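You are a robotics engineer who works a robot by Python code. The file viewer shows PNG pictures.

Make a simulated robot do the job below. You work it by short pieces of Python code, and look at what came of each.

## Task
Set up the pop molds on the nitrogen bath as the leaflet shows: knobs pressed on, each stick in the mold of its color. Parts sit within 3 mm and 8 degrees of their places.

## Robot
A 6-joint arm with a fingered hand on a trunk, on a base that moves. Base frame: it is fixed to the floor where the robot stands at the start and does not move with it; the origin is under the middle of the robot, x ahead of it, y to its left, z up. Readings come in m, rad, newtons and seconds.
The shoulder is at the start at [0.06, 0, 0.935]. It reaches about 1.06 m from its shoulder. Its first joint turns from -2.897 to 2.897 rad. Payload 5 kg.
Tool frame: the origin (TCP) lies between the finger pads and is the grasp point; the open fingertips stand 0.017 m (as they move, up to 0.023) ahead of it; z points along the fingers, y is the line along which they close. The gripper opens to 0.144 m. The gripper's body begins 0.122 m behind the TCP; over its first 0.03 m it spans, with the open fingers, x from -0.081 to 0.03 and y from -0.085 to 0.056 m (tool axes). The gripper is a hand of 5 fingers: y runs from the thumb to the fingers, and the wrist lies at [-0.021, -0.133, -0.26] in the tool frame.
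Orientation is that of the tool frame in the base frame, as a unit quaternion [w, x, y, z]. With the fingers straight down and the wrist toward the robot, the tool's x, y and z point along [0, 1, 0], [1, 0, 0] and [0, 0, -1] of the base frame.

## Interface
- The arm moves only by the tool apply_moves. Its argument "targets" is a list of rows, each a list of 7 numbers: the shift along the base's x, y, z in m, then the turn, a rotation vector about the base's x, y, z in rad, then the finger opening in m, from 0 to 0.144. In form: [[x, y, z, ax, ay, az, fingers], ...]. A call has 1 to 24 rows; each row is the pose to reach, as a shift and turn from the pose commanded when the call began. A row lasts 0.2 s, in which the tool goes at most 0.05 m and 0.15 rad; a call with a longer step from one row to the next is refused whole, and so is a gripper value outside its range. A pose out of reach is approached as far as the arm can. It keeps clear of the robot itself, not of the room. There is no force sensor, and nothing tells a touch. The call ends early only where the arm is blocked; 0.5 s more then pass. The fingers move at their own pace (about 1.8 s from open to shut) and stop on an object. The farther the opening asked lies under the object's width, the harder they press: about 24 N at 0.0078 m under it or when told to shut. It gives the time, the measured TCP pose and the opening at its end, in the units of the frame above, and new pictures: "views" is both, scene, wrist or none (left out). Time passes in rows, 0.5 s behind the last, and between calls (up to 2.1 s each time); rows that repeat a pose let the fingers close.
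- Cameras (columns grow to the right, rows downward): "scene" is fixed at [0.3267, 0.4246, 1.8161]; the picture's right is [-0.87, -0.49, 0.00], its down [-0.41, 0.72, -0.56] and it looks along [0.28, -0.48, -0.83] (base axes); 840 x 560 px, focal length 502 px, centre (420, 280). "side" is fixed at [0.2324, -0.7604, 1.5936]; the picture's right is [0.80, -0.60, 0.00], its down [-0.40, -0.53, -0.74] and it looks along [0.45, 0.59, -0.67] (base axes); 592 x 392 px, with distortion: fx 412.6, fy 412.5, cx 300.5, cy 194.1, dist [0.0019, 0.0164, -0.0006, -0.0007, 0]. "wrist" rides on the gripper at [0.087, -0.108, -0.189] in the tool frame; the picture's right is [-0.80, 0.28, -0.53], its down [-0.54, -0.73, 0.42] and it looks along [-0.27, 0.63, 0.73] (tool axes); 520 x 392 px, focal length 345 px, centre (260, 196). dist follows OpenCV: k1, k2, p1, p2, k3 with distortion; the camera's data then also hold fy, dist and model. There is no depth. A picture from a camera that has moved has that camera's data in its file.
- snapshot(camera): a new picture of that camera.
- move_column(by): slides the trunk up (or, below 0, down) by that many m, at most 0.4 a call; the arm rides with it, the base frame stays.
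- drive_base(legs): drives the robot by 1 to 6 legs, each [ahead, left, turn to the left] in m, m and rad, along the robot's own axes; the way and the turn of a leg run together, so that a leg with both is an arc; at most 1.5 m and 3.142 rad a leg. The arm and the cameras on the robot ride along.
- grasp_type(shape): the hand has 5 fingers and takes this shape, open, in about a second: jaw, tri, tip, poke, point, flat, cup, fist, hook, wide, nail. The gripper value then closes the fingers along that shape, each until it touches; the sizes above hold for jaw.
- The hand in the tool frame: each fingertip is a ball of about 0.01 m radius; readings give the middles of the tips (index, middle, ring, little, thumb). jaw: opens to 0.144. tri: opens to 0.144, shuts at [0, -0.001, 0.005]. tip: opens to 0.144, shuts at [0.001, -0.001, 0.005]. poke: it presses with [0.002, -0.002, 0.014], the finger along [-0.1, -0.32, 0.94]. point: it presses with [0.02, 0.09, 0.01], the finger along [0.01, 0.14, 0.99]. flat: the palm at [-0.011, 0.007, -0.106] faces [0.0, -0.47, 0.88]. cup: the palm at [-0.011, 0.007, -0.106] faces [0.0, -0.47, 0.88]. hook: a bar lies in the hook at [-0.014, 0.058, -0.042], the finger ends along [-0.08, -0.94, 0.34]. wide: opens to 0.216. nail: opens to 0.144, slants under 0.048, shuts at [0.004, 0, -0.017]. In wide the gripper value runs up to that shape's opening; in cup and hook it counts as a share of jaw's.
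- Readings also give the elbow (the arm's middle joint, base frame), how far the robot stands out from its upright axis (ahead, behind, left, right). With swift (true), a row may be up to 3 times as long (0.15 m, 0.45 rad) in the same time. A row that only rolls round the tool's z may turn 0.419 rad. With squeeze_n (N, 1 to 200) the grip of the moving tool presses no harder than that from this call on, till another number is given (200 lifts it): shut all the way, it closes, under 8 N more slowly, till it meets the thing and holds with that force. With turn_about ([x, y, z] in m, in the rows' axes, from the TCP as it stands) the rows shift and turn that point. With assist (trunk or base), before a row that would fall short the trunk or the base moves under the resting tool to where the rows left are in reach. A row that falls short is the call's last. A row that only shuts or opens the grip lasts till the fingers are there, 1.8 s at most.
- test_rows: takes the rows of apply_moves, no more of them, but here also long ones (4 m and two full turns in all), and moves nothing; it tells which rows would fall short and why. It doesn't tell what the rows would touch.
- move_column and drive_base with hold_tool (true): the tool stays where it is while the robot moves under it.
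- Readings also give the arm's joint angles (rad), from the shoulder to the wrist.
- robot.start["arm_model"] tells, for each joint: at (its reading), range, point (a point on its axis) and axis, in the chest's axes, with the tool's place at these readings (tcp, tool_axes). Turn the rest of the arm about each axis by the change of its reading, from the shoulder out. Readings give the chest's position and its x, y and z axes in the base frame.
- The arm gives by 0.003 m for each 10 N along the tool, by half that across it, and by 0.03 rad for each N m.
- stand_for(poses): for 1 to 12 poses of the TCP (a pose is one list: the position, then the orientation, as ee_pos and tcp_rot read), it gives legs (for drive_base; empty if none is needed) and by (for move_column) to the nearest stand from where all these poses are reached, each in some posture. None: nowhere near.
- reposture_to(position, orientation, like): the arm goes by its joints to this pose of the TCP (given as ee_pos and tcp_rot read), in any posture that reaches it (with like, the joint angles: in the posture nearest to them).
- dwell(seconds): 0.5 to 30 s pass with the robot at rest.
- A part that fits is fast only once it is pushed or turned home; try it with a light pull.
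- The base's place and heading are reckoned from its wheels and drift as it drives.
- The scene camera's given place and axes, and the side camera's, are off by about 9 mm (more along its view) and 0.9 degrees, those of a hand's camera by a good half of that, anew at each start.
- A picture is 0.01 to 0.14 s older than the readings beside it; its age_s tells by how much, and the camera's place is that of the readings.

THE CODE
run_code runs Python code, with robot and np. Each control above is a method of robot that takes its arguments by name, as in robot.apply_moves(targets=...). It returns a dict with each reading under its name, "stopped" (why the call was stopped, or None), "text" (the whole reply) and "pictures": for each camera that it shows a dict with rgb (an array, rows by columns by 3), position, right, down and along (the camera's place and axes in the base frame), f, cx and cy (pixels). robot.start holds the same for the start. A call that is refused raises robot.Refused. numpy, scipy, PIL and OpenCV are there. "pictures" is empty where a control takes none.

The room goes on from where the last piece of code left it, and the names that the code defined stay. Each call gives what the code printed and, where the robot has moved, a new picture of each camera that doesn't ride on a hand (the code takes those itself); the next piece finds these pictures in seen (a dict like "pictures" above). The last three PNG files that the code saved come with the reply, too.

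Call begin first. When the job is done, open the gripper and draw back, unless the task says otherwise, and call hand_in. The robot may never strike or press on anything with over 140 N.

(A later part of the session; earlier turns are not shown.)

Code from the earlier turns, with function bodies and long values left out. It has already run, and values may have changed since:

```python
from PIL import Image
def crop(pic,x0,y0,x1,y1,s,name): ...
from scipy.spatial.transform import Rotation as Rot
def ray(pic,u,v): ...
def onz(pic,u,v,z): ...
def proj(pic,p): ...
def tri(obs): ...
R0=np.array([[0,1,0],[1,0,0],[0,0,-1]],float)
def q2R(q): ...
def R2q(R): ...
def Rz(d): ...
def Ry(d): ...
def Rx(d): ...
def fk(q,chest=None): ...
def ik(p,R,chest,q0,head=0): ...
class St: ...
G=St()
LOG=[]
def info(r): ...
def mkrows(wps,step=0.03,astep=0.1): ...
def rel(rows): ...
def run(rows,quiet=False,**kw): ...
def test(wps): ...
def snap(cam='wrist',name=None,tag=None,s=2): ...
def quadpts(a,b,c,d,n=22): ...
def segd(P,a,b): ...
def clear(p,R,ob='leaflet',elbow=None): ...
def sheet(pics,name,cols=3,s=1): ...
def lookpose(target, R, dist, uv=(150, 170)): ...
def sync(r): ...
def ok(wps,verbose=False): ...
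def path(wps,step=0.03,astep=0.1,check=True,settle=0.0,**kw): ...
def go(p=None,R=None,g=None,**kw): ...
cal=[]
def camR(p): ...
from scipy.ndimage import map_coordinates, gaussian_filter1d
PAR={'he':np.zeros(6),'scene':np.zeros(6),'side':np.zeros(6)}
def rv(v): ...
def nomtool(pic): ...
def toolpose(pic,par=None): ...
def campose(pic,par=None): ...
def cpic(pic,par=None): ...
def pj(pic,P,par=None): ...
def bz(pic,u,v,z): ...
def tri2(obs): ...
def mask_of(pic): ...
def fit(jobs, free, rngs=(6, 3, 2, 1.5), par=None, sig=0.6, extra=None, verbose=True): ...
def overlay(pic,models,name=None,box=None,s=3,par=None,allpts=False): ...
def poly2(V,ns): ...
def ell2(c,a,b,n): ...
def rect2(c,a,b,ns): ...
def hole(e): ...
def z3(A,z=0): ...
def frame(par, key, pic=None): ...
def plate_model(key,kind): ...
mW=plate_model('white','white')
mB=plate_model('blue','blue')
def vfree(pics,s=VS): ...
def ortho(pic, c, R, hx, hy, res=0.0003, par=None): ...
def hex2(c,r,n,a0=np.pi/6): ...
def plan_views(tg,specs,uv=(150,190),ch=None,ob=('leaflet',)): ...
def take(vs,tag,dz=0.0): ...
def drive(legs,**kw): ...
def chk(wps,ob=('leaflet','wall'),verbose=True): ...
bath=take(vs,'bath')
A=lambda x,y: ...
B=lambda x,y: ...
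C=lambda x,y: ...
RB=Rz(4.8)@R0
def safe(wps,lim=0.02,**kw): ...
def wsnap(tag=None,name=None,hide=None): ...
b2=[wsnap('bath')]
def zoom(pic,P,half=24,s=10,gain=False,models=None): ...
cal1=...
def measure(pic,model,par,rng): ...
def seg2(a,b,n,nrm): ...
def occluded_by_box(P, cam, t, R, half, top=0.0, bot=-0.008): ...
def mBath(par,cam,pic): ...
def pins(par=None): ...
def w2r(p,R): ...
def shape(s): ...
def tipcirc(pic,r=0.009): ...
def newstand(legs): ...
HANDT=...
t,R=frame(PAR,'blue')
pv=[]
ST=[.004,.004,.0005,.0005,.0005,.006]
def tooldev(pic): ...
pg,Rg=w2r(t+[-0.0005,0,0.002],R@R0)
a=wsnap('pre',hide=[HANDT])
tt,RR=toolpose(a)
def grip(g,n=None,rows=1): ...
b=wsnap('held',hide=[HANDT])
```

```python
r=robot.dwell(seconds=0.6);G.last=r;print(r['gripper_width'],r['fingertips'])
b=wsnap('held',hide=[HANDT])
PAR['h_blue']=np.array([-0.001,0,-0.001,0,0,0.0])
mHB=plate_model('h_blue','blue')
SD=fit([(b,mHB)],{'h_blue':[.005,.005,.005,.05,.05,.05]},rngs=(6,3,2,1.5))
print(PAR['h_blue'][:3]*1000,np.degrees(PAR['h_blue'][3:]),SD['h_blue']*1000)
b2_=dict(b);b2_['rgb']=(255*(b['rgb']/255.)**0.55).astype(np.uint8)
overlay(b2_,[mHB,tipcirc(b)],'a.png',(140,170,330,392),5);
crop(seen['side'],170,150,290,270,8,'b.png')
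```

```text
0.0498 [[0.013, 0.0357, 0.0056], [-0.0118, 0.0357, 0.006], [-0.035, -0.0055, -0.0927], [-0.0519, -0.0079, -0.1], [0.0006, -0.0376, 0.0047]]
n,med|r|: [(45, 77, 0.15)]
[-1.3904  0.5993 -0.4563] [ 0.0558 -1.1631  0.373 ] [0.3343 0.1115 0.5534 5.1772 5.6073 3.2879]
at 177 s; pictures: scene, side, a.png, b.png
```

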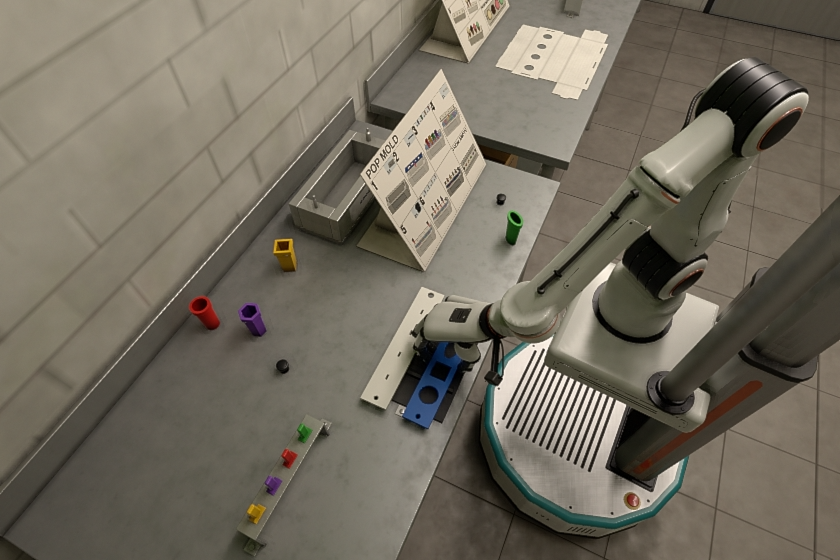

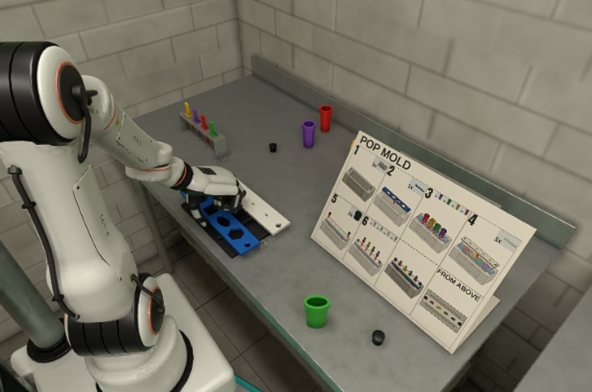

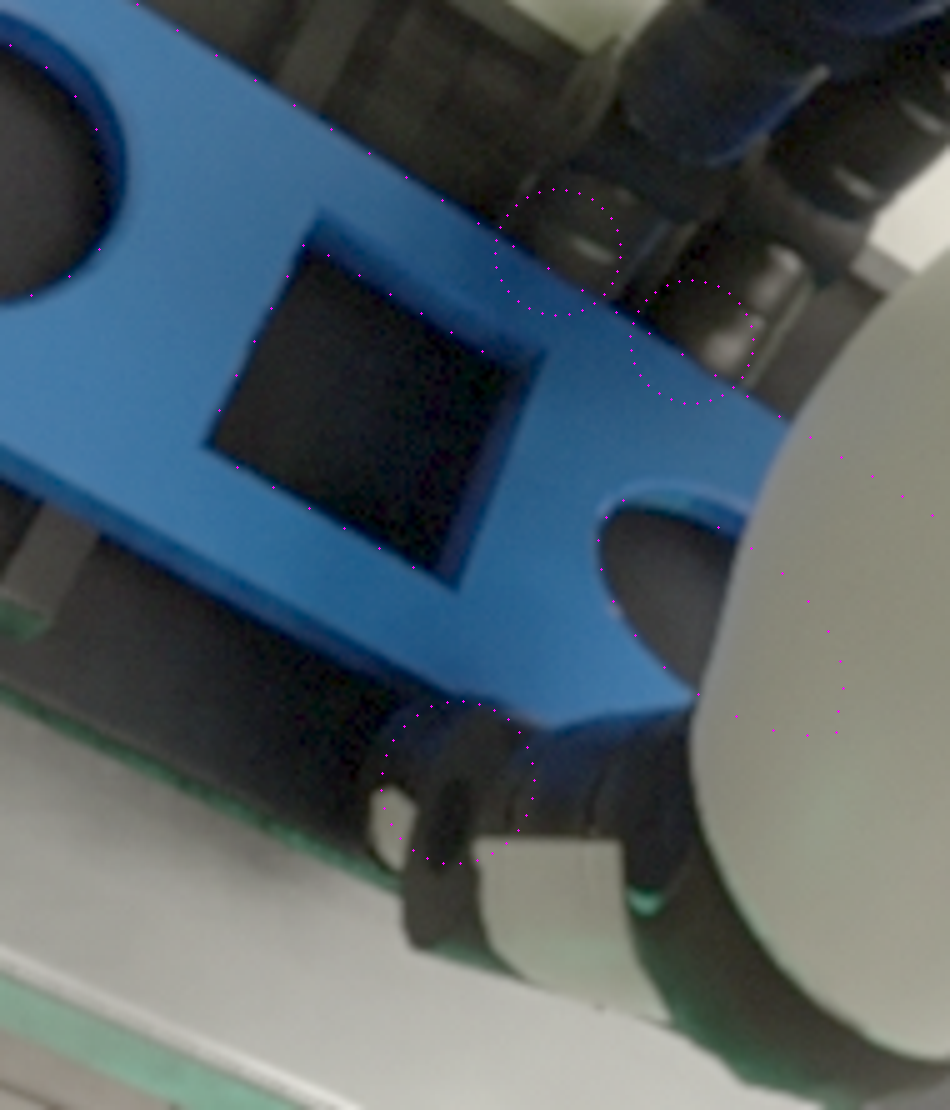

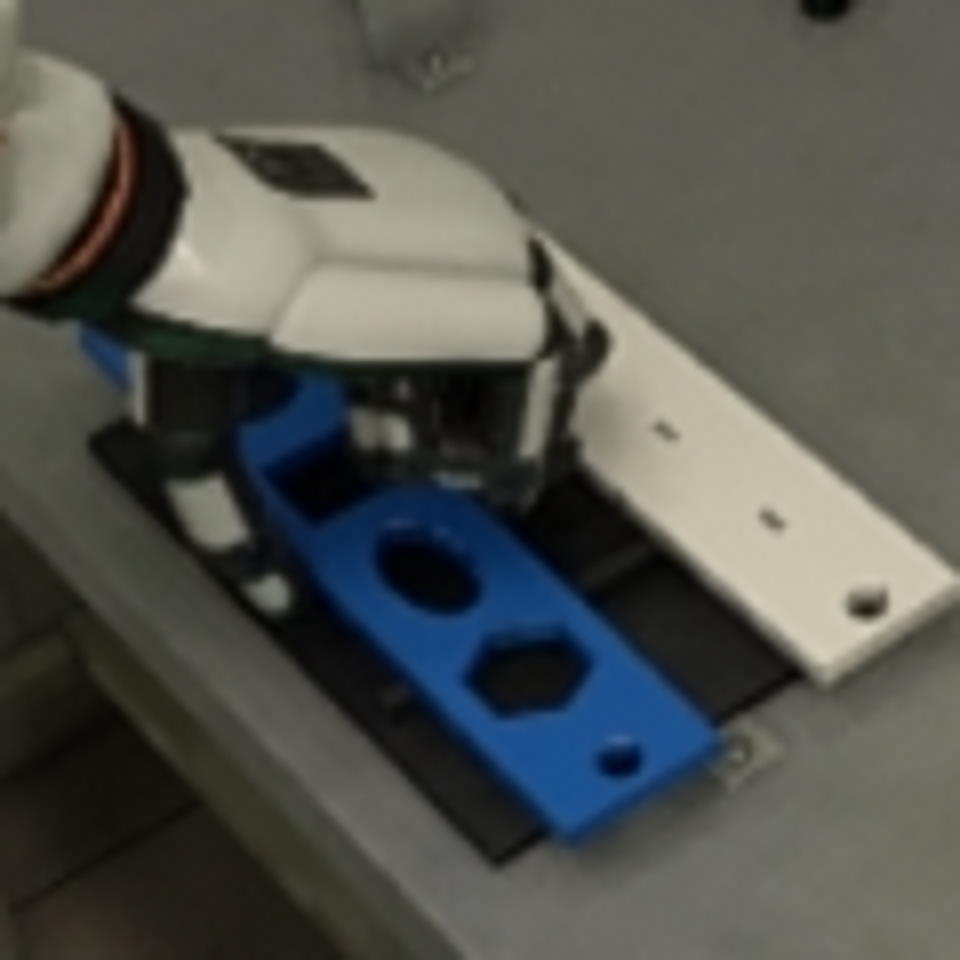

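```python
def held(key,model,pics=None,sig=(.005,.005,.005,.05,.05,.05),rngs=(5,3,2,1.5),hide=None):
    pics=pics or [wsnap('held',hide=hide or [HANDT])]
    SD=fit([(p,model) for p in pics],{key:list(sig)},rngs=rngs)
    print(key,np.round(PAR[key][:3]*1000,2),np.round(np.degrees(PAR[key][3:]),2),'w',G.last['gripper_width']);return pics[-1]
go(G.p+[0,0,0.03],step=0.006,settle=0.6);b=held('h_blue',mHB)
r=robot.dwell(seconds=2);G.last=r;b=held('h_blue',mHB)
go(G.p+[0.02,0,0.07],step=0.015,settle=0.6);b=held('h_blue',mHB)
overlay(b,[mHB],'a.png',s=2.5);
```

```text
t 178.4 pos [ 0.5174 -0.0146  0.8589] dp(mm) [ 1.6 -0.1 -0.3] dR(deg) [-0.25  0.09 -0.06] w 0.0498 q [-0.993, -0.084, 0.0, 2.468, -1.213, 0.7, 1.588]  
n,med|r|: [(46, 77, 0.16)]
h_blue [-1.56  0.59 -0.52] [-0.42 -1.27  0.38] w 0.0498
n,med|r|: [(47, 79, 0.17)]
h_blue [-1.55  0.91 -0.5 ] [-0.53 -1.14 -0.52] w 0.0498
t 182.3 pos [ 0.5363 -0.0138  0.9293] dp(mm) [0.5 0.7 0.1] dR(deg) [-0.25  0.09 -0.06] w 0.0498 q [-0.944, -0.197, 0.0, 2.368, -1.025, 0.817, 1.241]  
n,med|r|: [(48, 65, 0.14)]
h_blue [-0.59  1.07 -3.02] [ 0.17 -0.09 -0.26] w 0.0498
at 182 s; pictures: scene, side, a.png
```

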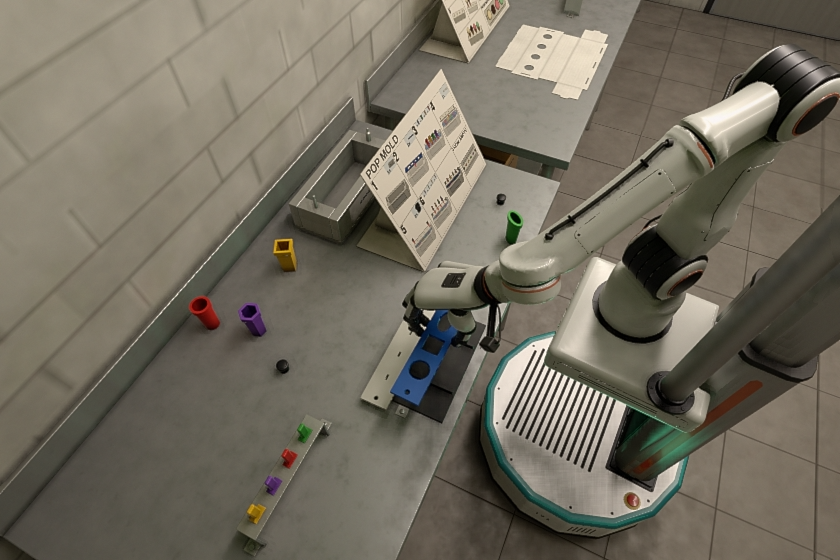

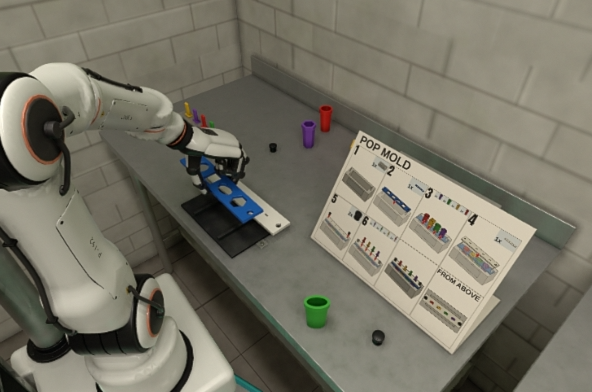

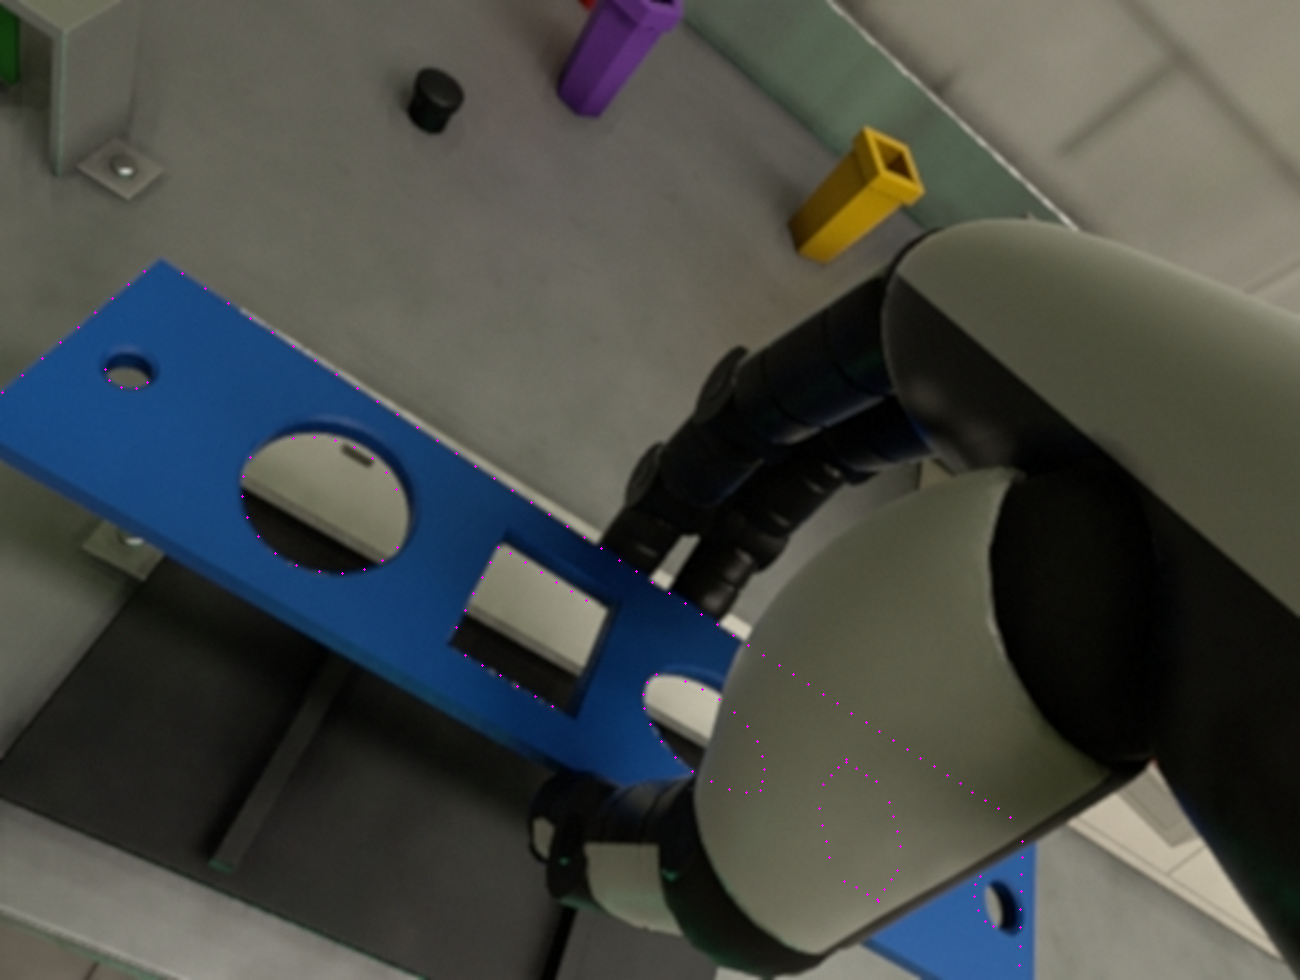

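```python
GAM=[2.2]
import inspect
def prep(pic):
    if pic.get('_g')!=GAM[0]:
        pic['_img']=(pic['rgb']/255.)**GAM[0]*255;pic['_g']=GAM[0]
    return pic['_img']
def measure(pic,model,par,rng):
    C=cpic(pic,par); E=model(par,C['position'],pic); P,T,N,use,col=E[:5]
    uv=np.atleast_2d(proj(C,P)); t=np.atleast_2d(proj(C,P+1e-4*T))-uv; t/=np.linalg.norm(t,axis=1)[:,None]+1e-12
    n=np.stack([-t[:,1],t[:,0]],1); sg=np.sign((n*(np.atleast_2d(proj(C,P+1e-4*N))-uv)).sum(1)); n*=sg[:,None]
    m=mask_of(pic);h,w=m.shape
    uv=np.clip(np.nan_to_num(uv),-1e4,1e4)
    ui=np.clip(uv[:,0].astype(int),0,w-1);vi=np.clip(uv[:,1].astype(int),0,h-1)
    use=use&(m[vi,ui]>0)&((P-C['position'])@C['along']>0.02)
    s=np.arange(-rng-2,rng+2.01,0.25)
    X=uv[:,None,:]+s[None,:,None]*n[:,None,:]
    img=prep(pic); prof=np.zeros(X.shape[:2]+(3,))
    for o in (-0.7,0,0.7):
        Y=X+o*t[:,None,:]
        prof+=np.stack([map_coordinates(img[...,c],[Y[...,1]-0.5,Y[...,0]-0.5],order=1,mode='nearest') for c in range(3)],-1)/3
    lev=np.maximum(prof.mean((1,2))/255,0.01); prof=prof/(GAM[0]*lev**(1-1/GAM[0]))[:,None,None]
    dp=gaussian_filter1d(prof,2.0,axis=1,order=1)*4
    col=np.broadcast_to(col,(len(P),3))
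    g=np.where((np.abs(col).sum(1)==0)[:,None],np.linalg.norm(dp,axis=2)/1.7,-(dp*col[:,None,:]).sum(2))
    rid=col[:,0]==9
    if rid.any(): g[rid]=-gaussian_filter1d(prof[rid].mean(2),2.5,axis=1,order=2)*16*0.4
    g2=g[:,8:-8]; k=g2.argmax(1); ii=np.arange(len(P)); k2=k+8
    a,b,c=g[ii,k2-1],g[ii,k2],g[ii,k2+1]; off=np.clip(0.5*(a-c)/np.minimum(a-2*b+c,-1e-9),-1,1)
    d=s[k2]+0.25*off
    use=use&(k>0)&(k<g2.shape[1]-1)&(b>(E[5] if len(E)>5 else 5))
    i=np.where(use)[0]
    return i,uv[i]+d[i,None]*n[i],n[i]
HANDT=np.array([(236,205),(262,160),(290,130),(345,100),(375,83),(420,85),(520,120),(520,392),(470,392),(462,310),(440,320),(345,380),(330,392),(210,392),(205,325),(220,303),(270,305),(283,262),(296,252),(268,243),(240,225)])
for p in pv+[a]+LOG[44:49]: p['hide']=[HANDT]
import copy
res={}
for gam in (1.0,2.2):
    GAM[0]=gam;par=copy.deepcopy(PAR)
    ps=cal+cal1+pv+[a]
    jobs=[(p,m) for p in ps for m in (mW,mB)]
    free={'he':[0.004]*3+[0.008]*3,'st1':ST,'st2':ST,'white':[.01,.01,.01,0,0,.05],'blue':[.01,.01,.01,0,0,.05],'white_d':[.003,.004,0,.003,.001,.001,.002,.0005,.001],'blue_d':[.003,.004,.002,.003,.001,.001,.002]+[.003]*5,**vfree(ps)}
    fit(jobs,free,rngs=(2,1.5),par=par);res[gam]=par
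    for k in ('he','white','blue','white_d','blue_d'): print(k,np.round(par[k]*1000,2))
    for p in LOG[45:49]:
        fit([(p,mHB)],{'h_blue':[.005,.005,.005,.05,.05,.05]},rngs=(5,3,2,1.5),par=par);print(np.round(par['h_blue'][:3]*1000,2),np.round(np.degrees(par['h_blue'][3:]),2))
```

```text
n,med|r|: [(5, 121, 0.06), (5, 133, 0.21), (6, 98, 0.07), (6, 115, 0.14), (7, 106, 0.08), (7, 105, 0.09), (8, 107, 0.08), (8, 164, 0.08), (9, 103, 0.06), (9, 185, 0.11), (10, 124, 0.08), (10, 135, 0.13), (11, 124, 0.07), (11, 202, 0.19), (12, 124, 0.07), (12, 129, 0.13), (13, 95, 0.07), (13, 129, 0.16), (31, 100, 0.11), (31, 163, 0.12), (32, 100, 0.1), (32, 159, 0.14), (33, 79, 0.06), (33, 115, 0.19), (34, 95, 0.04), (34, 155, 0.1), (35, 88, 0.06), (35, 78, 0.15), (40, 74, 0.08), (40, 80, 0.18), (41, 60, 0.1), (41, 89, 0.15), (42, 59, 0.1), (42, 92, 0.21), (43, 59, 0.25), (43, 88, 0.21)]
he [-4.69  4.8   2.01 -2.76 -6.34 -0.01]
white [610.33  -7.27 827.18   0.     0.    71.63]
blue [516.8  -15.24 826.83   0.     0.    53.52]
white_d [ 59.14 301.43   5.   136.9    4.33   6.84  58.     1.95   5.91]
blue_d [ 59.48 301.01   7.37 137.08   4.39   7.06  58.07  19.43  17.48  13.36  23.72  21.15]
n,med|r|: [(45, 89, 0.16)]
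[-1.48  0.7  -0.33] [ 0.05 -0.81  0.19]
n,med|r|: [(46, 90, 0.16)]
[-1.61  0.69 -0.41] [-0.41 -0.86  0.22]
n,med|r|: [(47, 92, 0.18)]
[-1.61  1.02 -0.4 ] [-0.53 -0.79 -0.7 ]
n,med|r|: [(48, 75, 0.2)]
[-1.72  1.46 -0.8 ] [-0.83  0.45 -0.94]
n,med|r|: [(5, 121, 0.04), (5, 118, 0.07), (6, 98, 0.09), (6, 116, 0.1), (7, 106, 0.08), (7, 106, 0.08), (8, 105, 0.12), (8, 163, 0.1), (9, 103, 0.05), (9, 184, 0.1), (10, 124, 0.05), (10, 135, 0.06), (11, 124, 0.06), (11, 182, 0.12), (12, 124, 0.07), (12, 128, 0.08), (13, 95, 0.05), (13, 123, 0.06), (31, 100, 0.07), (31, 163, 0.08), (32, 100, 0.11), (32, 157, 0.12), (33, 80, 0.05), (33, 112, 0.11), (34, 95, 0.04), (34, 156, 0.06), (35, 88, 0.06), (35, 66, 0.09), (40, 74, 0.04), (40, 81, 0.05), (41, 60, 0.07), (41, 84, 0.07), (42, 59, 0.08), (42, 90, 0.1), (43, 58, 0.24), (43, 87, 0.1)]
he [-4.7   4.44  2.17 -1.16 -5.85 -1.  ]
white [610.46  -7.07 827.35   0.     0.    73.16]
blue [516.81 -15.32 827.43   0.     0.    54.65]
white_d [ 58.53 301.03   5.   136.84   4.76   7.33  58.02   2.27   6.2 ]
blue_d [ 58.21 301.13   7.92 137.23   5.32   7.58  58.03  20.24  18.3   14.44  24.78  22.38]
n,med|r|: [(45, 84, 0.12)]
[-1.56  0.49  0.28] [ 0.12 -0.26  0.24]
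n,med|r|: [(46, 89, 0.15)]
[-1.69  0.52  0.27] [-0.35 -0.01  0.28]
n,med|r|: [(47, 90, 0.14)]
[-1.69  0.8   0.26] [-0.44  0.08 -0.63]
n,med|r|: [(48, 88, 0.15)]
[-1.67  0.67  0.37] [-0.36 -0.11 -0.67]
at 182 s; pictures: none, as the robot has not moved
```

```python
GAM[0]=2.2;PAR.update(res[2.2])
ps=cal+cal1+pv
jobs=[(p,m) for p in ps for m in (mW,mB)]+[(p,mBath) for p in bath+b2]
free={'he':[0.004]*3+[0.008]*3,'st1':ST,'st2':ST,'white':[.01,.01,.01,0,0,.05],'blue':[.01,.01,.01,0,0,.05],'white_d':[.003,.004,0,.003,.001,.001,.002,.0005,.001],'blue_d':[.003,.004,.002,.003,.001,.001,.002]+[.003]*5,'bath':[.01,.01,.01,0,0,.05],'bath_d':[.003]*4+[0],**vfree(ps+bath+b2)}
SD=fit(jobs,free,rngs=(2,1.5))
for k in free:
    if k[0]!='v': print(k,np.round(PAR[k]*1000,2),np.round(SD[k]*1000,2))
def bathpose(off=(0,0,0)):
    t,R=frame(PAR,'bath');return t+R@np.array(off,float),R
def place_pose(key,tt,Rt,level=False):
    # tool pose (world) that puts the held frame at tt,Rt
    p=PAR[key];Ro=rv([p[3],p[4],0])@rv([0,0,p[5]])
    if level: Ro=rv([0,0,p[5]])
    Rh=Rt@Ro.T;return tt-Rh@p[:3],Rh@R0
tb,Rb=bathpose()
pp,Rp=w2r(*place_pose('h_blue',tb+[0,0,0.008],Rb));print(pp)
safe([([0.62,-0.03,1.13],Rp),([0.80,-0.2,1.14],Rp),([pp[0]-0.01,pp[1],1.13],Rp)],step=0.025)
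safe([([pp[0],pp[1],1.04],Rp)],step=0.02,settle=0.8)
h1=wsnap('hover',hide=[HANDT]);h1['occ']=['h_blue']
overlay(h1,[mHB,mBath,pins()],'a.png',s=2.5);
```

```text
n,med|r|: [(5, 121, 0.05), (5, 117, 0.07), (6, 98, 0.09), (6, 116, 0.1), (7, 106, 0.07), (7, 106, 0.07), (8, 105, 0.12), (8, 164, 0.1), (9, 103, 0.05), (9, 184, 0.1), (10, 124, 0.05), (10, 135, 0.06), (11, 124, 0.08), (11, 179, 0.08), (12, 124, 0.07), (12, 128, 0.08), (13, 95, 0.05), (13, 122, 0.07), (31, 100, 0.07), (31, 163, 0.08), (32, 100, 0.1), (32, 157, 0.12), (33, 80, 0.05), (33, 112, 0.11), (34, 95, 0.04), (34, 156, 0.06), (35, 88, 0.06), (35, 66, 0.08), (40, 74, 0.04), (40, 81, 0.04), (41, 60, 0.06), (41, 81, 0.07), (42, 59, 0.08), (42, 88, 0.11), (19, 187, 0.09), (20, 241, 0.16), (21, 240, 0.16), (22, 242, 0.12), (23, 239, 0.07), (24, 233, 0.08), (25, 127, 0.18), (26, 109, 0.16), (29, 124, 0.27), (30, 78, 0.28)]
he [-4.73  4.48  2.29 -0.07 -5.58 -2.11] [0.52 0.63 0.99 1.31 0.96 1.59]
st1 [ 0.9  -0.77 -0.35 -0.28  0.48 -0.43] [0.45 0.47 0.31 0.46 0.48 1.01]
st2 [ 0.82 -0.6  -0.69  0.03  0.34  0.64] [0.53 0.57 0.37 0.47 0.48 1.28]
white [610.66  -6.98 827.38   0.     0.    74.67] [0.45 0.38 0.8  0.   0.   1.97]
blue [517.03 -15.34 827.49   0.     0.    56.07] [0.39 0.37 0.78 0.   0.   1.96]
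white_d [ 58.54 300.97   5.   136.83   4.76   7.35  58.02   2.27   6.2 ] [0.19 0.83 0.   0.38 0.06 0.12 0.17 0.04 0.07]
blue_d [ 58.2  301.01   7.65 137.23   5.35   7.61  58.02  20.26  18.29  14.45  24.76  22.38] [0.17 0.82 0.22 0.38 0.07 0.13 0.16 0.07 0.07 0.09 0.12 0.1 ]
bath [ 982.3  -329.24  894.56    0.      0.     84.65] [0.64 0.69 1.06 0.   0.   2.19]
bath_d [ 68.93 154.46  46.04 120.26   0.3 ] [0.14 0.29 0.09 0.22 0.  ]
[ 0.9831 -0.3293  0.9029]
min clearances [0.049 0.224 0.172 0.047 0.212 0.151]
t 189.4 pos [ 0.9753 -0.3289  1.131 ] dp(mm) [2.2 0.4 1. ] dR(deg) [-0.02 -0.1  -0.14] w 0.0506 q [0.084, 0.6, 0.0, 0.852, -0.213, 1.239, -0.546]  
min clearances [0.047 0.137 0.103 0.037 0.202 0.141]
t 191.3 pos [ 0.9848 -0.3298  1.0389] dp(mm) [ 1.7 -0.5 -1.1] dR(deg) [ 0.06 -0.18 -0.14] w 0.0506 q [0.082, 0.597, 0.0, 1.082, -0.105, 0.967, -0.497]
at 191 s; pictures: scene, side, a.png
```

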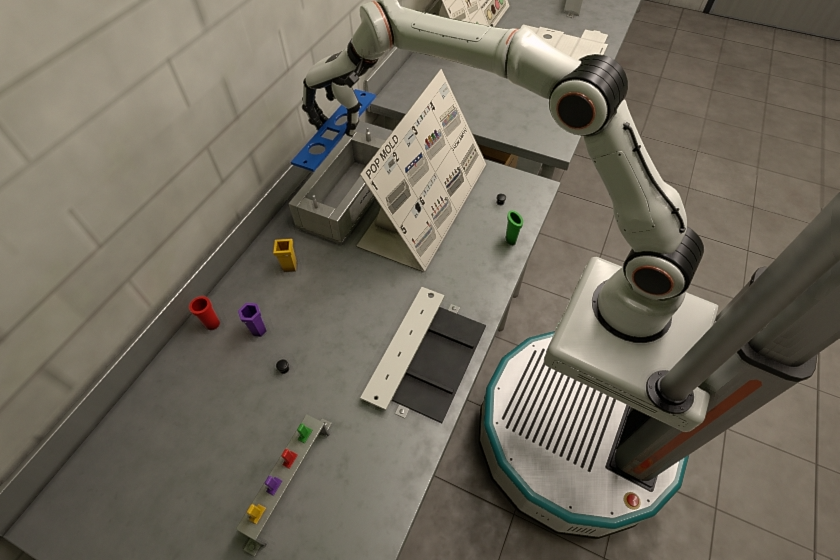

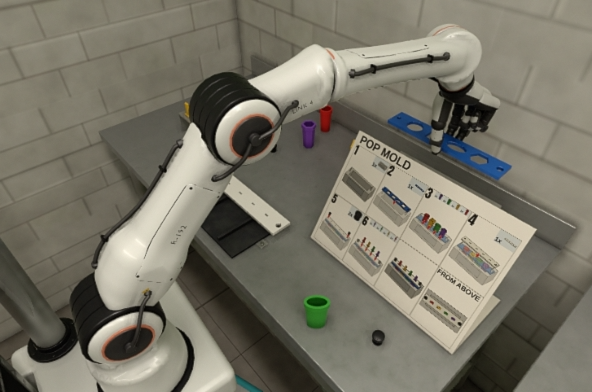

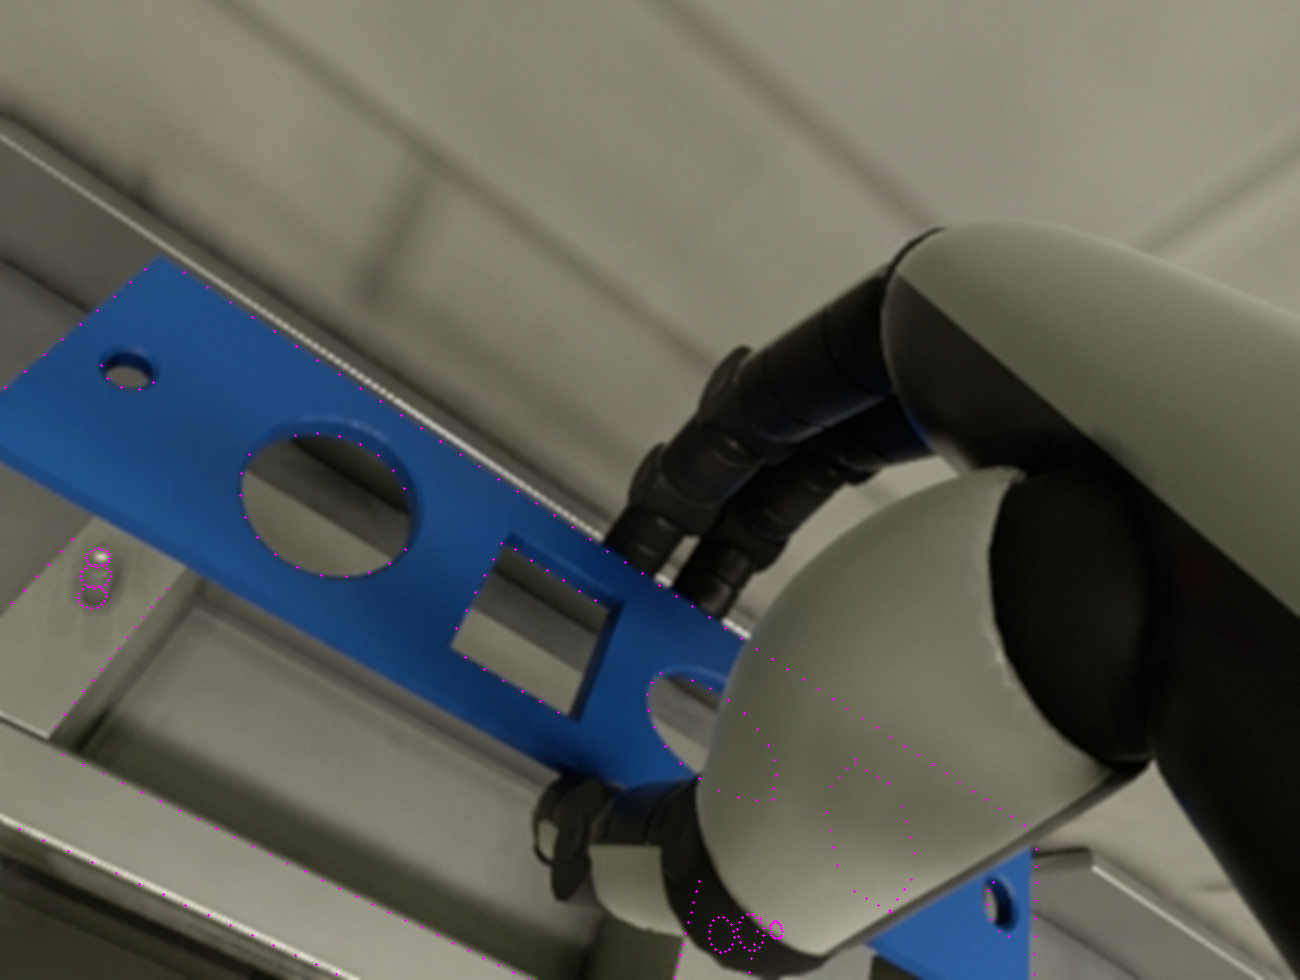

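```python
HS=[.005,.005,.005,.05,.05,.05]
def relpose(pic,key):
    t,R=frame(PAR,key,pic);tb,Rb=frame(PAR,'bath')
    return (t-tb)@Rb,Rb.T@R
def plate_check(key,model,extra=(),name=None):
    p=wsnap('hover',hide=[HANDT]);p['occ']=[key]
    fit([(p,model)],{key:HS},rngs=(4,2,1.5),verbose=False)
    fit([(p,model),(p,mBath)]+[(p,m) for m in extra],{key:HS,**vfree([p],[0.001]*3+[0.002]*3)},rngs=(3,2,1.5))
    t,R=relpose(p,key);hp=0.137
    print(key,np.round(PAR[key][:3]*1000,2),np.round(np.degrees(PAR[key][3:]),2),'v',np.round(PAR['v%d'%p['id']]*1000,1))
    print(' rel mm',np.round(t*1000,2),'deg',np.round(np.degrees(Rot.from_matrix(R).as_rotvec()),2),'hole1',np.round((t+R@[0,hp,-0.008]-[0,hp,0])*1000,2),'hole2',np.round((t+R@[0,-hp,-0.008]-[0,-hp,0])*1000,2))
    if name: overlay(p,[model,mBath,pins()],name,s=2.5)
    return p,t,R
def corr(pic,key,target,Rt=np.eye(3),gain=1.0):
    # commanded pose that would bring the held frame to target (bath frame), from the measured pose in pic
    t,R=frame(PAR,key,pic);tb,Rb=frame(PAR,'bath');tw=tb+Rb@np.array(target,float);Rw=Rb@Rt
    dR=Rw@R.T;tt,RR=toolpose(pic);tn=tw+dR@(tt-t)
    return pic['cp']+(tn-tt),dR@pic['cR']
h1,_,_=plate_check('h_blue',mHB)
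pp,Rp=corr(h1,'h_blue',[0,0,0.095]);safe([(pp,Rp)],step=0.015,settle=0.8)
h2,_,_=plate_check('h_blue',mHB,name='a.png')
pp,Rp=corr(h2,'h_blue',[0,0,0.056]);safe([(pp,Rp)],step=0.008,settle=0.8)
h3,_,_=plate_check('h_blue',mHB,name='b.png')
```

```text
n,med|r|: [(50, 87, 0.24), (50, 61, 0.12)]
h_blue [-1.2   0.01  0.49] [ 0.6   0.72 -0.05] v [-0.5  0.3  0.7  0.1  0.3  0.8]
 rel mm [  1.53  -0.17 144.22] deg [0.99 0.67 0.46] hole1 [  0.35  -0.05 138.59] hole2 [  2.53  -0.   133.85]
min clearances [0.05  0.086 0.062 0.038 0.203 0.143]
t 193.0 pos [ 0.983  -0.3296  0.9892] dp(mm) [ 1.4 -0.4 -1.6] dR(deg) [ 0.03  0.36 -0.09] w 0.0506 q [0.073, 0.597, 0.0, 1.203, -0.073, 0.813, -0.452]  
n,med|r|: [(51, 89, 0.16), (51, 50, 0.23)]
h_blue [-1.39 -0.08  0.44] [ 0.68 -0.27  0.08] v [-0.3  0.3  1.   0.2  0.2  0. ]
 rel mm [-0.03  0.25 95.61] deg [ 0.11 -0.52  0.2 ] hole1 [-0.44  0.26 87.87] hole2 [ 0.52  0.27 87.36]
min clearances [0.05  0.051 0.038 0.04  0.204 0.143]
t 194.9 pos [ 0.9825 -0.3304  0.951 ] dp(mm) [ 0.9 -0.9 -0.2] dR(deg) [ 0.18 -0.15  0.11] w 0.0506 q [0.077, 0.62, 0.0, 1.262, -0.028, 0.717, -0.45]  
n,med|r|: [(52, 86, 0.17), (52, 42, 0.25)]
h_blue [-1.32  0.01  0.41] [ 0.63 -0.15  0.02] v [ 0.3 -0.3  1.4  0.2  0.   0.1]
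 rel mm [-0.44 -1.76 57.51] deg [ 0.06 -0.38  0.11] hole1 [-0.64 -1.76 49.65] hole2 [-0.13 -1.75 49.38]
at 195 s; pictures: scene, side, a.png, b.png
```

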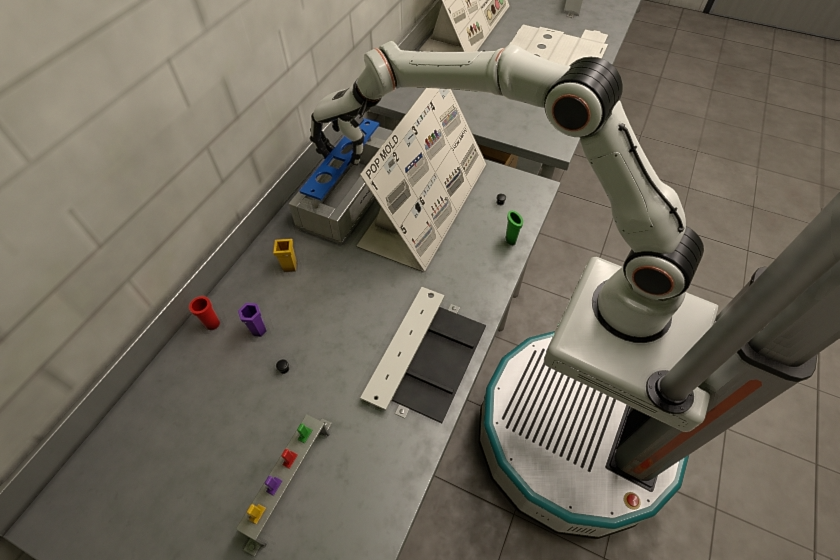

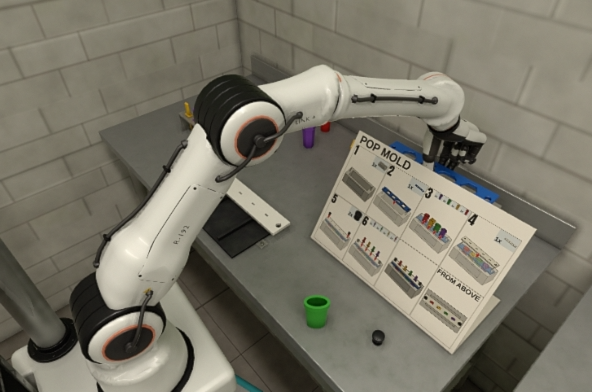

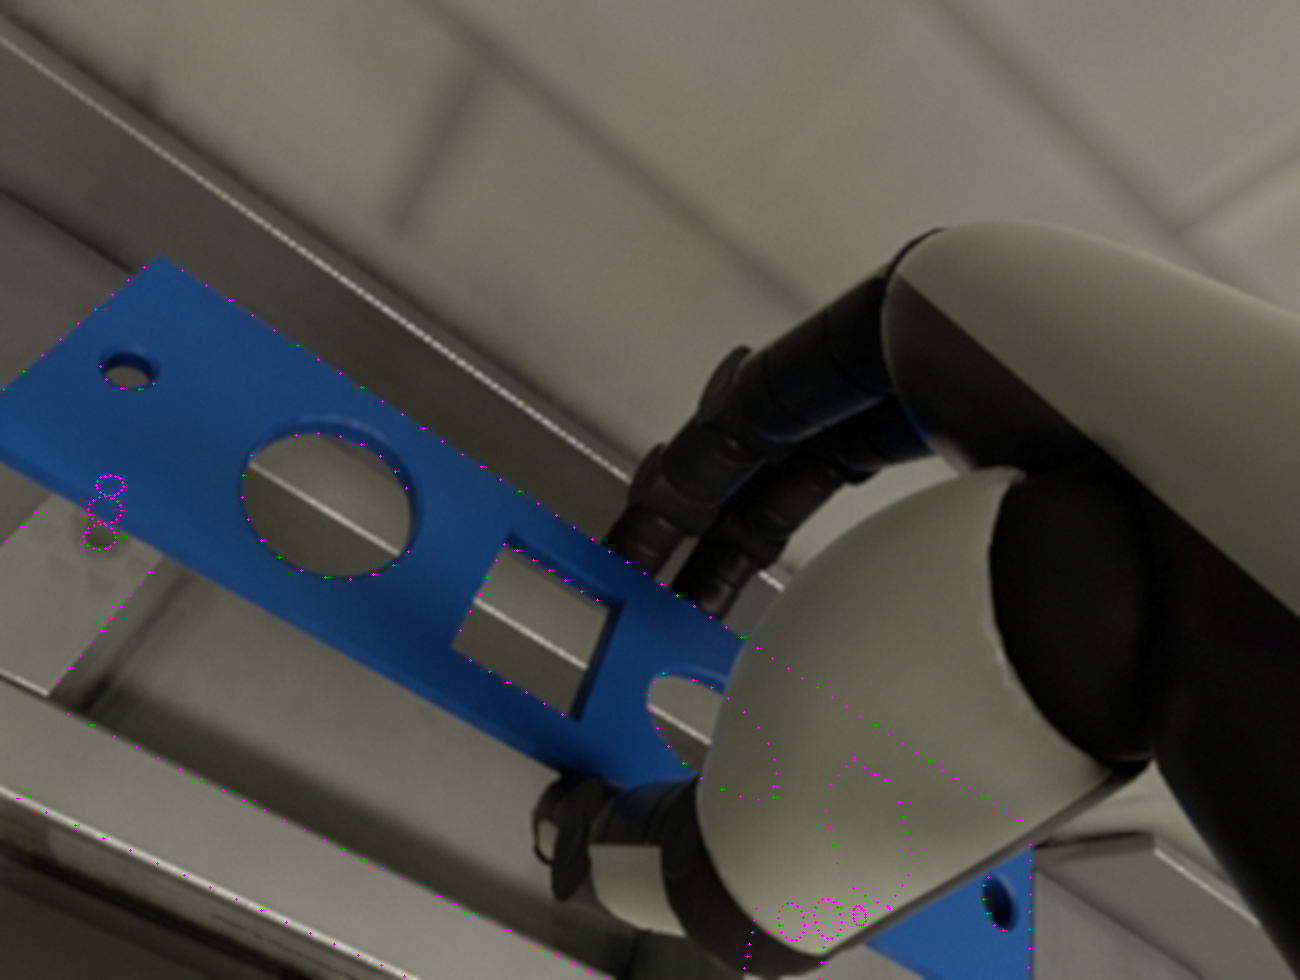

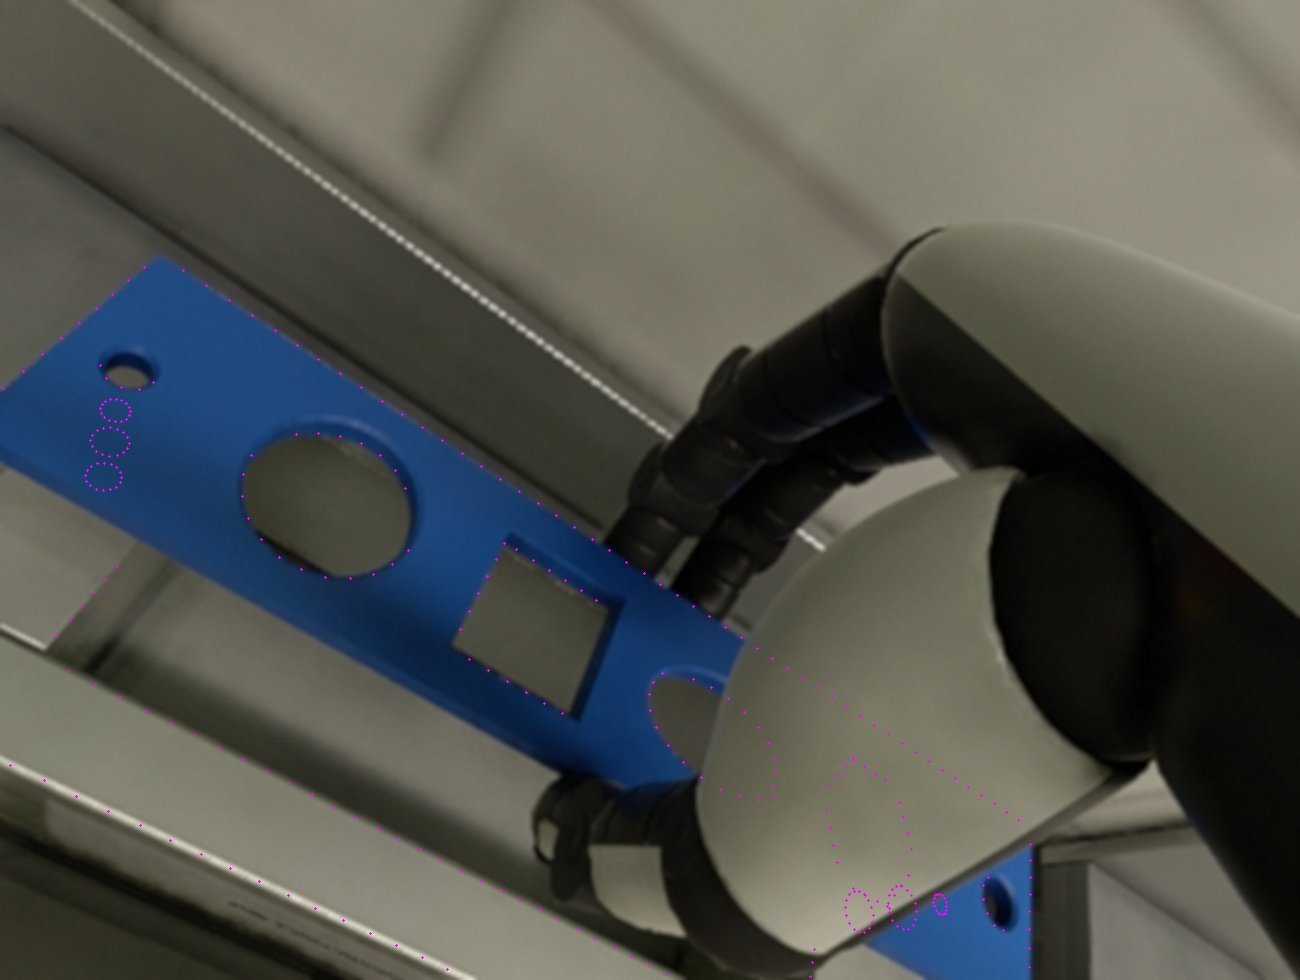

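```python
pp,Rp=corr(h3,'h_blue',[0,0,0.053],gain=1);print(pp-G.p);go(pp,G.R,step=0.003,settle=0.8)
h4,_,_=plate_check('h_blue',mHB)
pp,Rp=corr(h4,'h_blue',[0,0,0.040]);print(pp-G.p);go(pp,G.R,step=0.003,settle=0.8)
h5,_,_=plate_check('h_blue',mHB)
def holes_zoom(p,key,name):
    t,R=frame(PAR,key,p)
    Image.fromarray(np.hstack([zoom(p,t+R@[0,y,0],28,10,True) for y in (0.137,-0.137)])).save(name)
holes_zoom(h5,'h_blue','a.png')
```

```text
[ 0.0003  0.0018 -0.0045]
t 196.2 pos [ 0.9842 -0.3282  0.9461] dp(mm) [ 2.3 -0.5 -0.5] dR(deg) [ 0.18 -0.15  0.11] w 0.0506 q [0.073, 0.625, 0.0, 1.265, -0.026, 0.707, -0.443]  
n,med|r|: [(53, 86, 0.18), (53, 41, 0.26)]
h_blue [-1.26  0.01  0.43] [ 0.62 -0.36  0.04] v [-0.8 -0.1  1.3  0.2  0.2  0.3]
 rel mm [ 0.54  0.22 52.3 ] deg [ 0.11 -0.64  0.15] hole1 [ 0.27  0.24 44.55] hole2 [ 0.99  0.24 44.05]
[-0.0005 -0.0003 -0.0123]
t 198.1 pos [ 0.9826 -0.3288  0.9334] dp(mm) [ 1.2 -0.8 -0.9] dR(deg) [0.08 0.25 0.11] w 0.0505 q [0.073, 0.637, 0.0, 1.274, -0.028, 0.691, -0.436]  
n,med|r|: [(54, 82, 0.18), (54, 59, 0.32)]
h_blue [-1.16 -0.29  0.5 ] [ 0.85 -0.41  0.67] v [-0.5 -0.7  0.   0.2  0.7 -0. ]
 rel mm [ 0.02 -0.43 38.11] deg [ 0.14 -0.15  0.72] hole1 [-1.67 -0.43 30.45] hole2 [ 1.75 -0.4  29.78]
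at 198 s; pictures: scene, side, a.png
```

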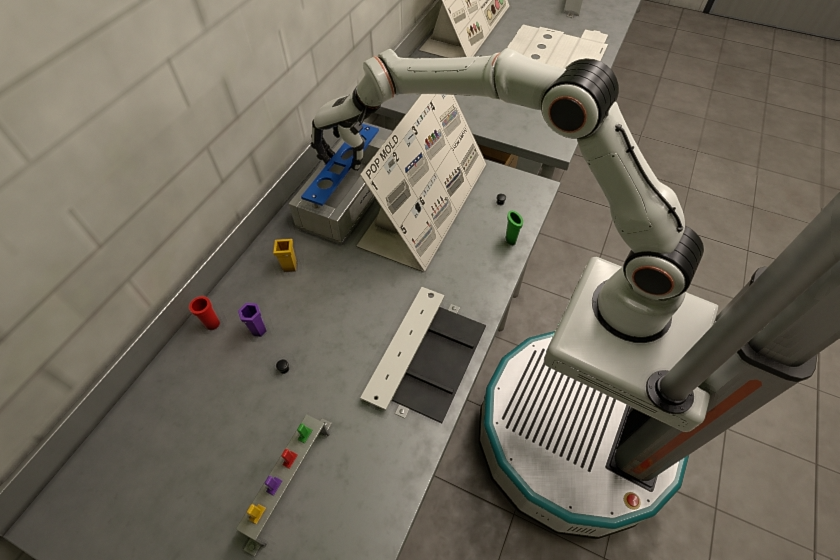

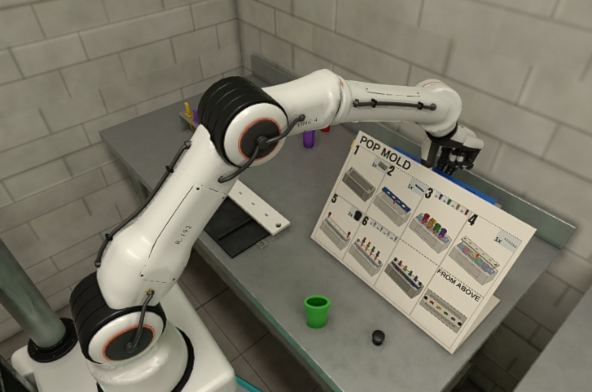

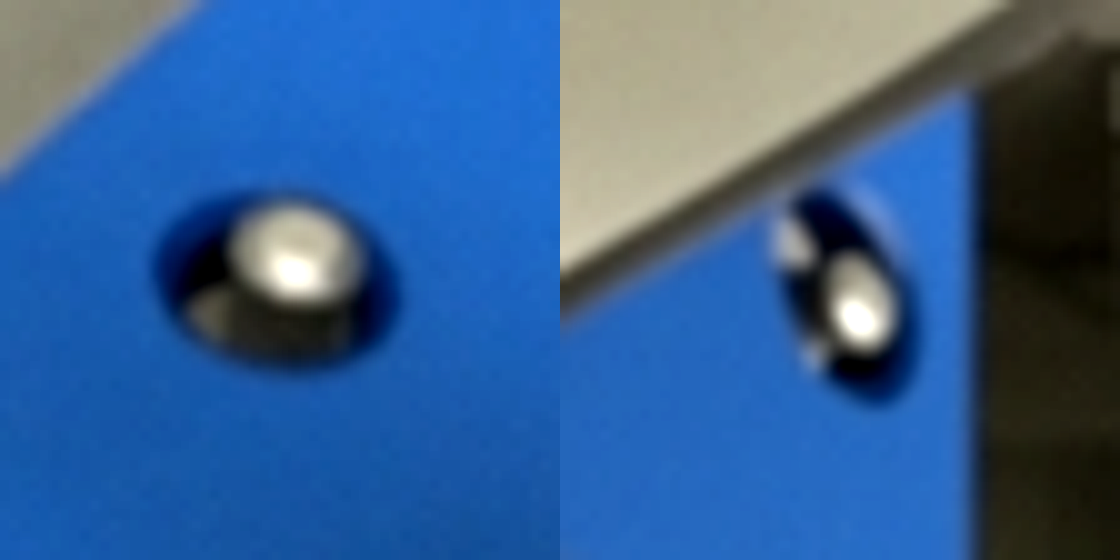

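```python
pp,Rp=corr(h5,'h_blue',[0,0,0.027]);print(pp-G.p);go(G.p,Rz(-0.55)@G.R,quiet=True);go(pp,G.R,step=0.002,settle=0.6)
h6,_,_=plate_check('h_blue',mHB)
holes_zoom(h6,'h_blue','a.png')
```

```text
[-0.0001  0.0004 -0.0111]
t 200.5 pos [ 0.9819 -0.3288  0.9237] dp(mm) [ 0.6 -1.2  0.5] dR(deg) [ 0.18 -0.15  0.18] w 0.0504 q [0.073, 0.639, 0.0, 1.3, -0.01, 0.649, -0.426]  
n,med|r|: [(55, 83, 0.2), (55, 58, 0.21)]
h_blue [-1.01  0.04  0.39] [-0.12 -0.52  0.55] v [ 0.2 -0.1  0.1  0.3  0.7  0.6]
 rel mm [-0.53 -0.07 28.05] deg [-0.72 -0.64  0.16] hole1 [-0.81 -0.19 18.33] hole2 [-0.07 -0.16 21.76]
at 201 s; pictures: scene, side, a.png
```

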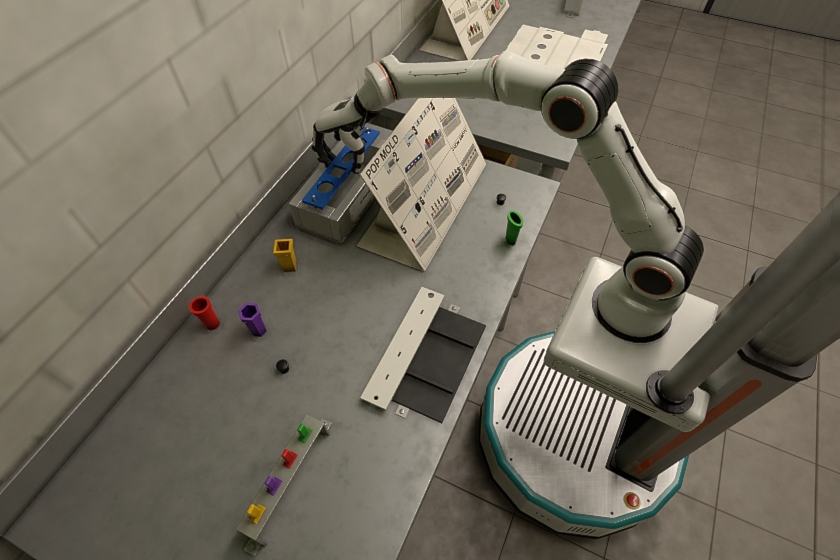

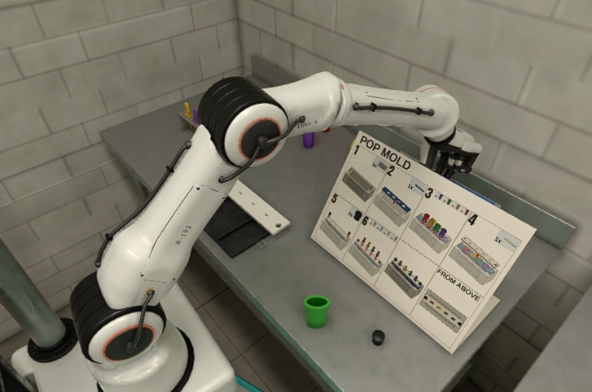

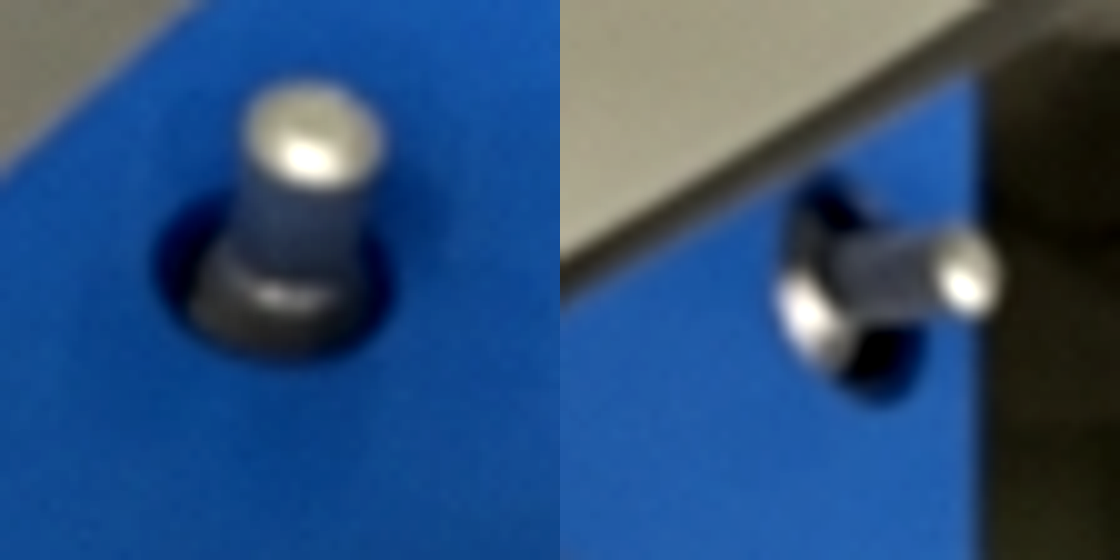

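```python
go(G.p+[0.0003,0,-0.004],step=0.002,settle=0.6)
h7,_,_=plate_check('h_blue',mHB)
holes_zoom(h7,'h_blue','a.png')
```

```text
t 201.8 pos [ 0.9823 -0.3285  0.9197] dp(mm) [ 0.7 -0.9  0.5] dR(deg) [ 0.18 -0.15  0.18] w 0.0504 q [0.072, 0.642, 0.0, 1.304, -0.009, 0.642, -0.424]  
n,med|r|: [(56, 87, 0.22), (56, 56, 0.21)]
h_blue [-1.19 -0.09  0.51] [ 0.03 -0.2   0.49] v [-0.3 -0.4 -0.2  0.1  0.7  0.3]
 rel mm [-0.7   0.16 24.8 ] deg [-0.56 -0.38  0.1 ] hole1 [-0.88  0.08 15.46] hole2 [-0.43  0.09 18.14]
at 202 s; pictures: scene, side, a.png
```

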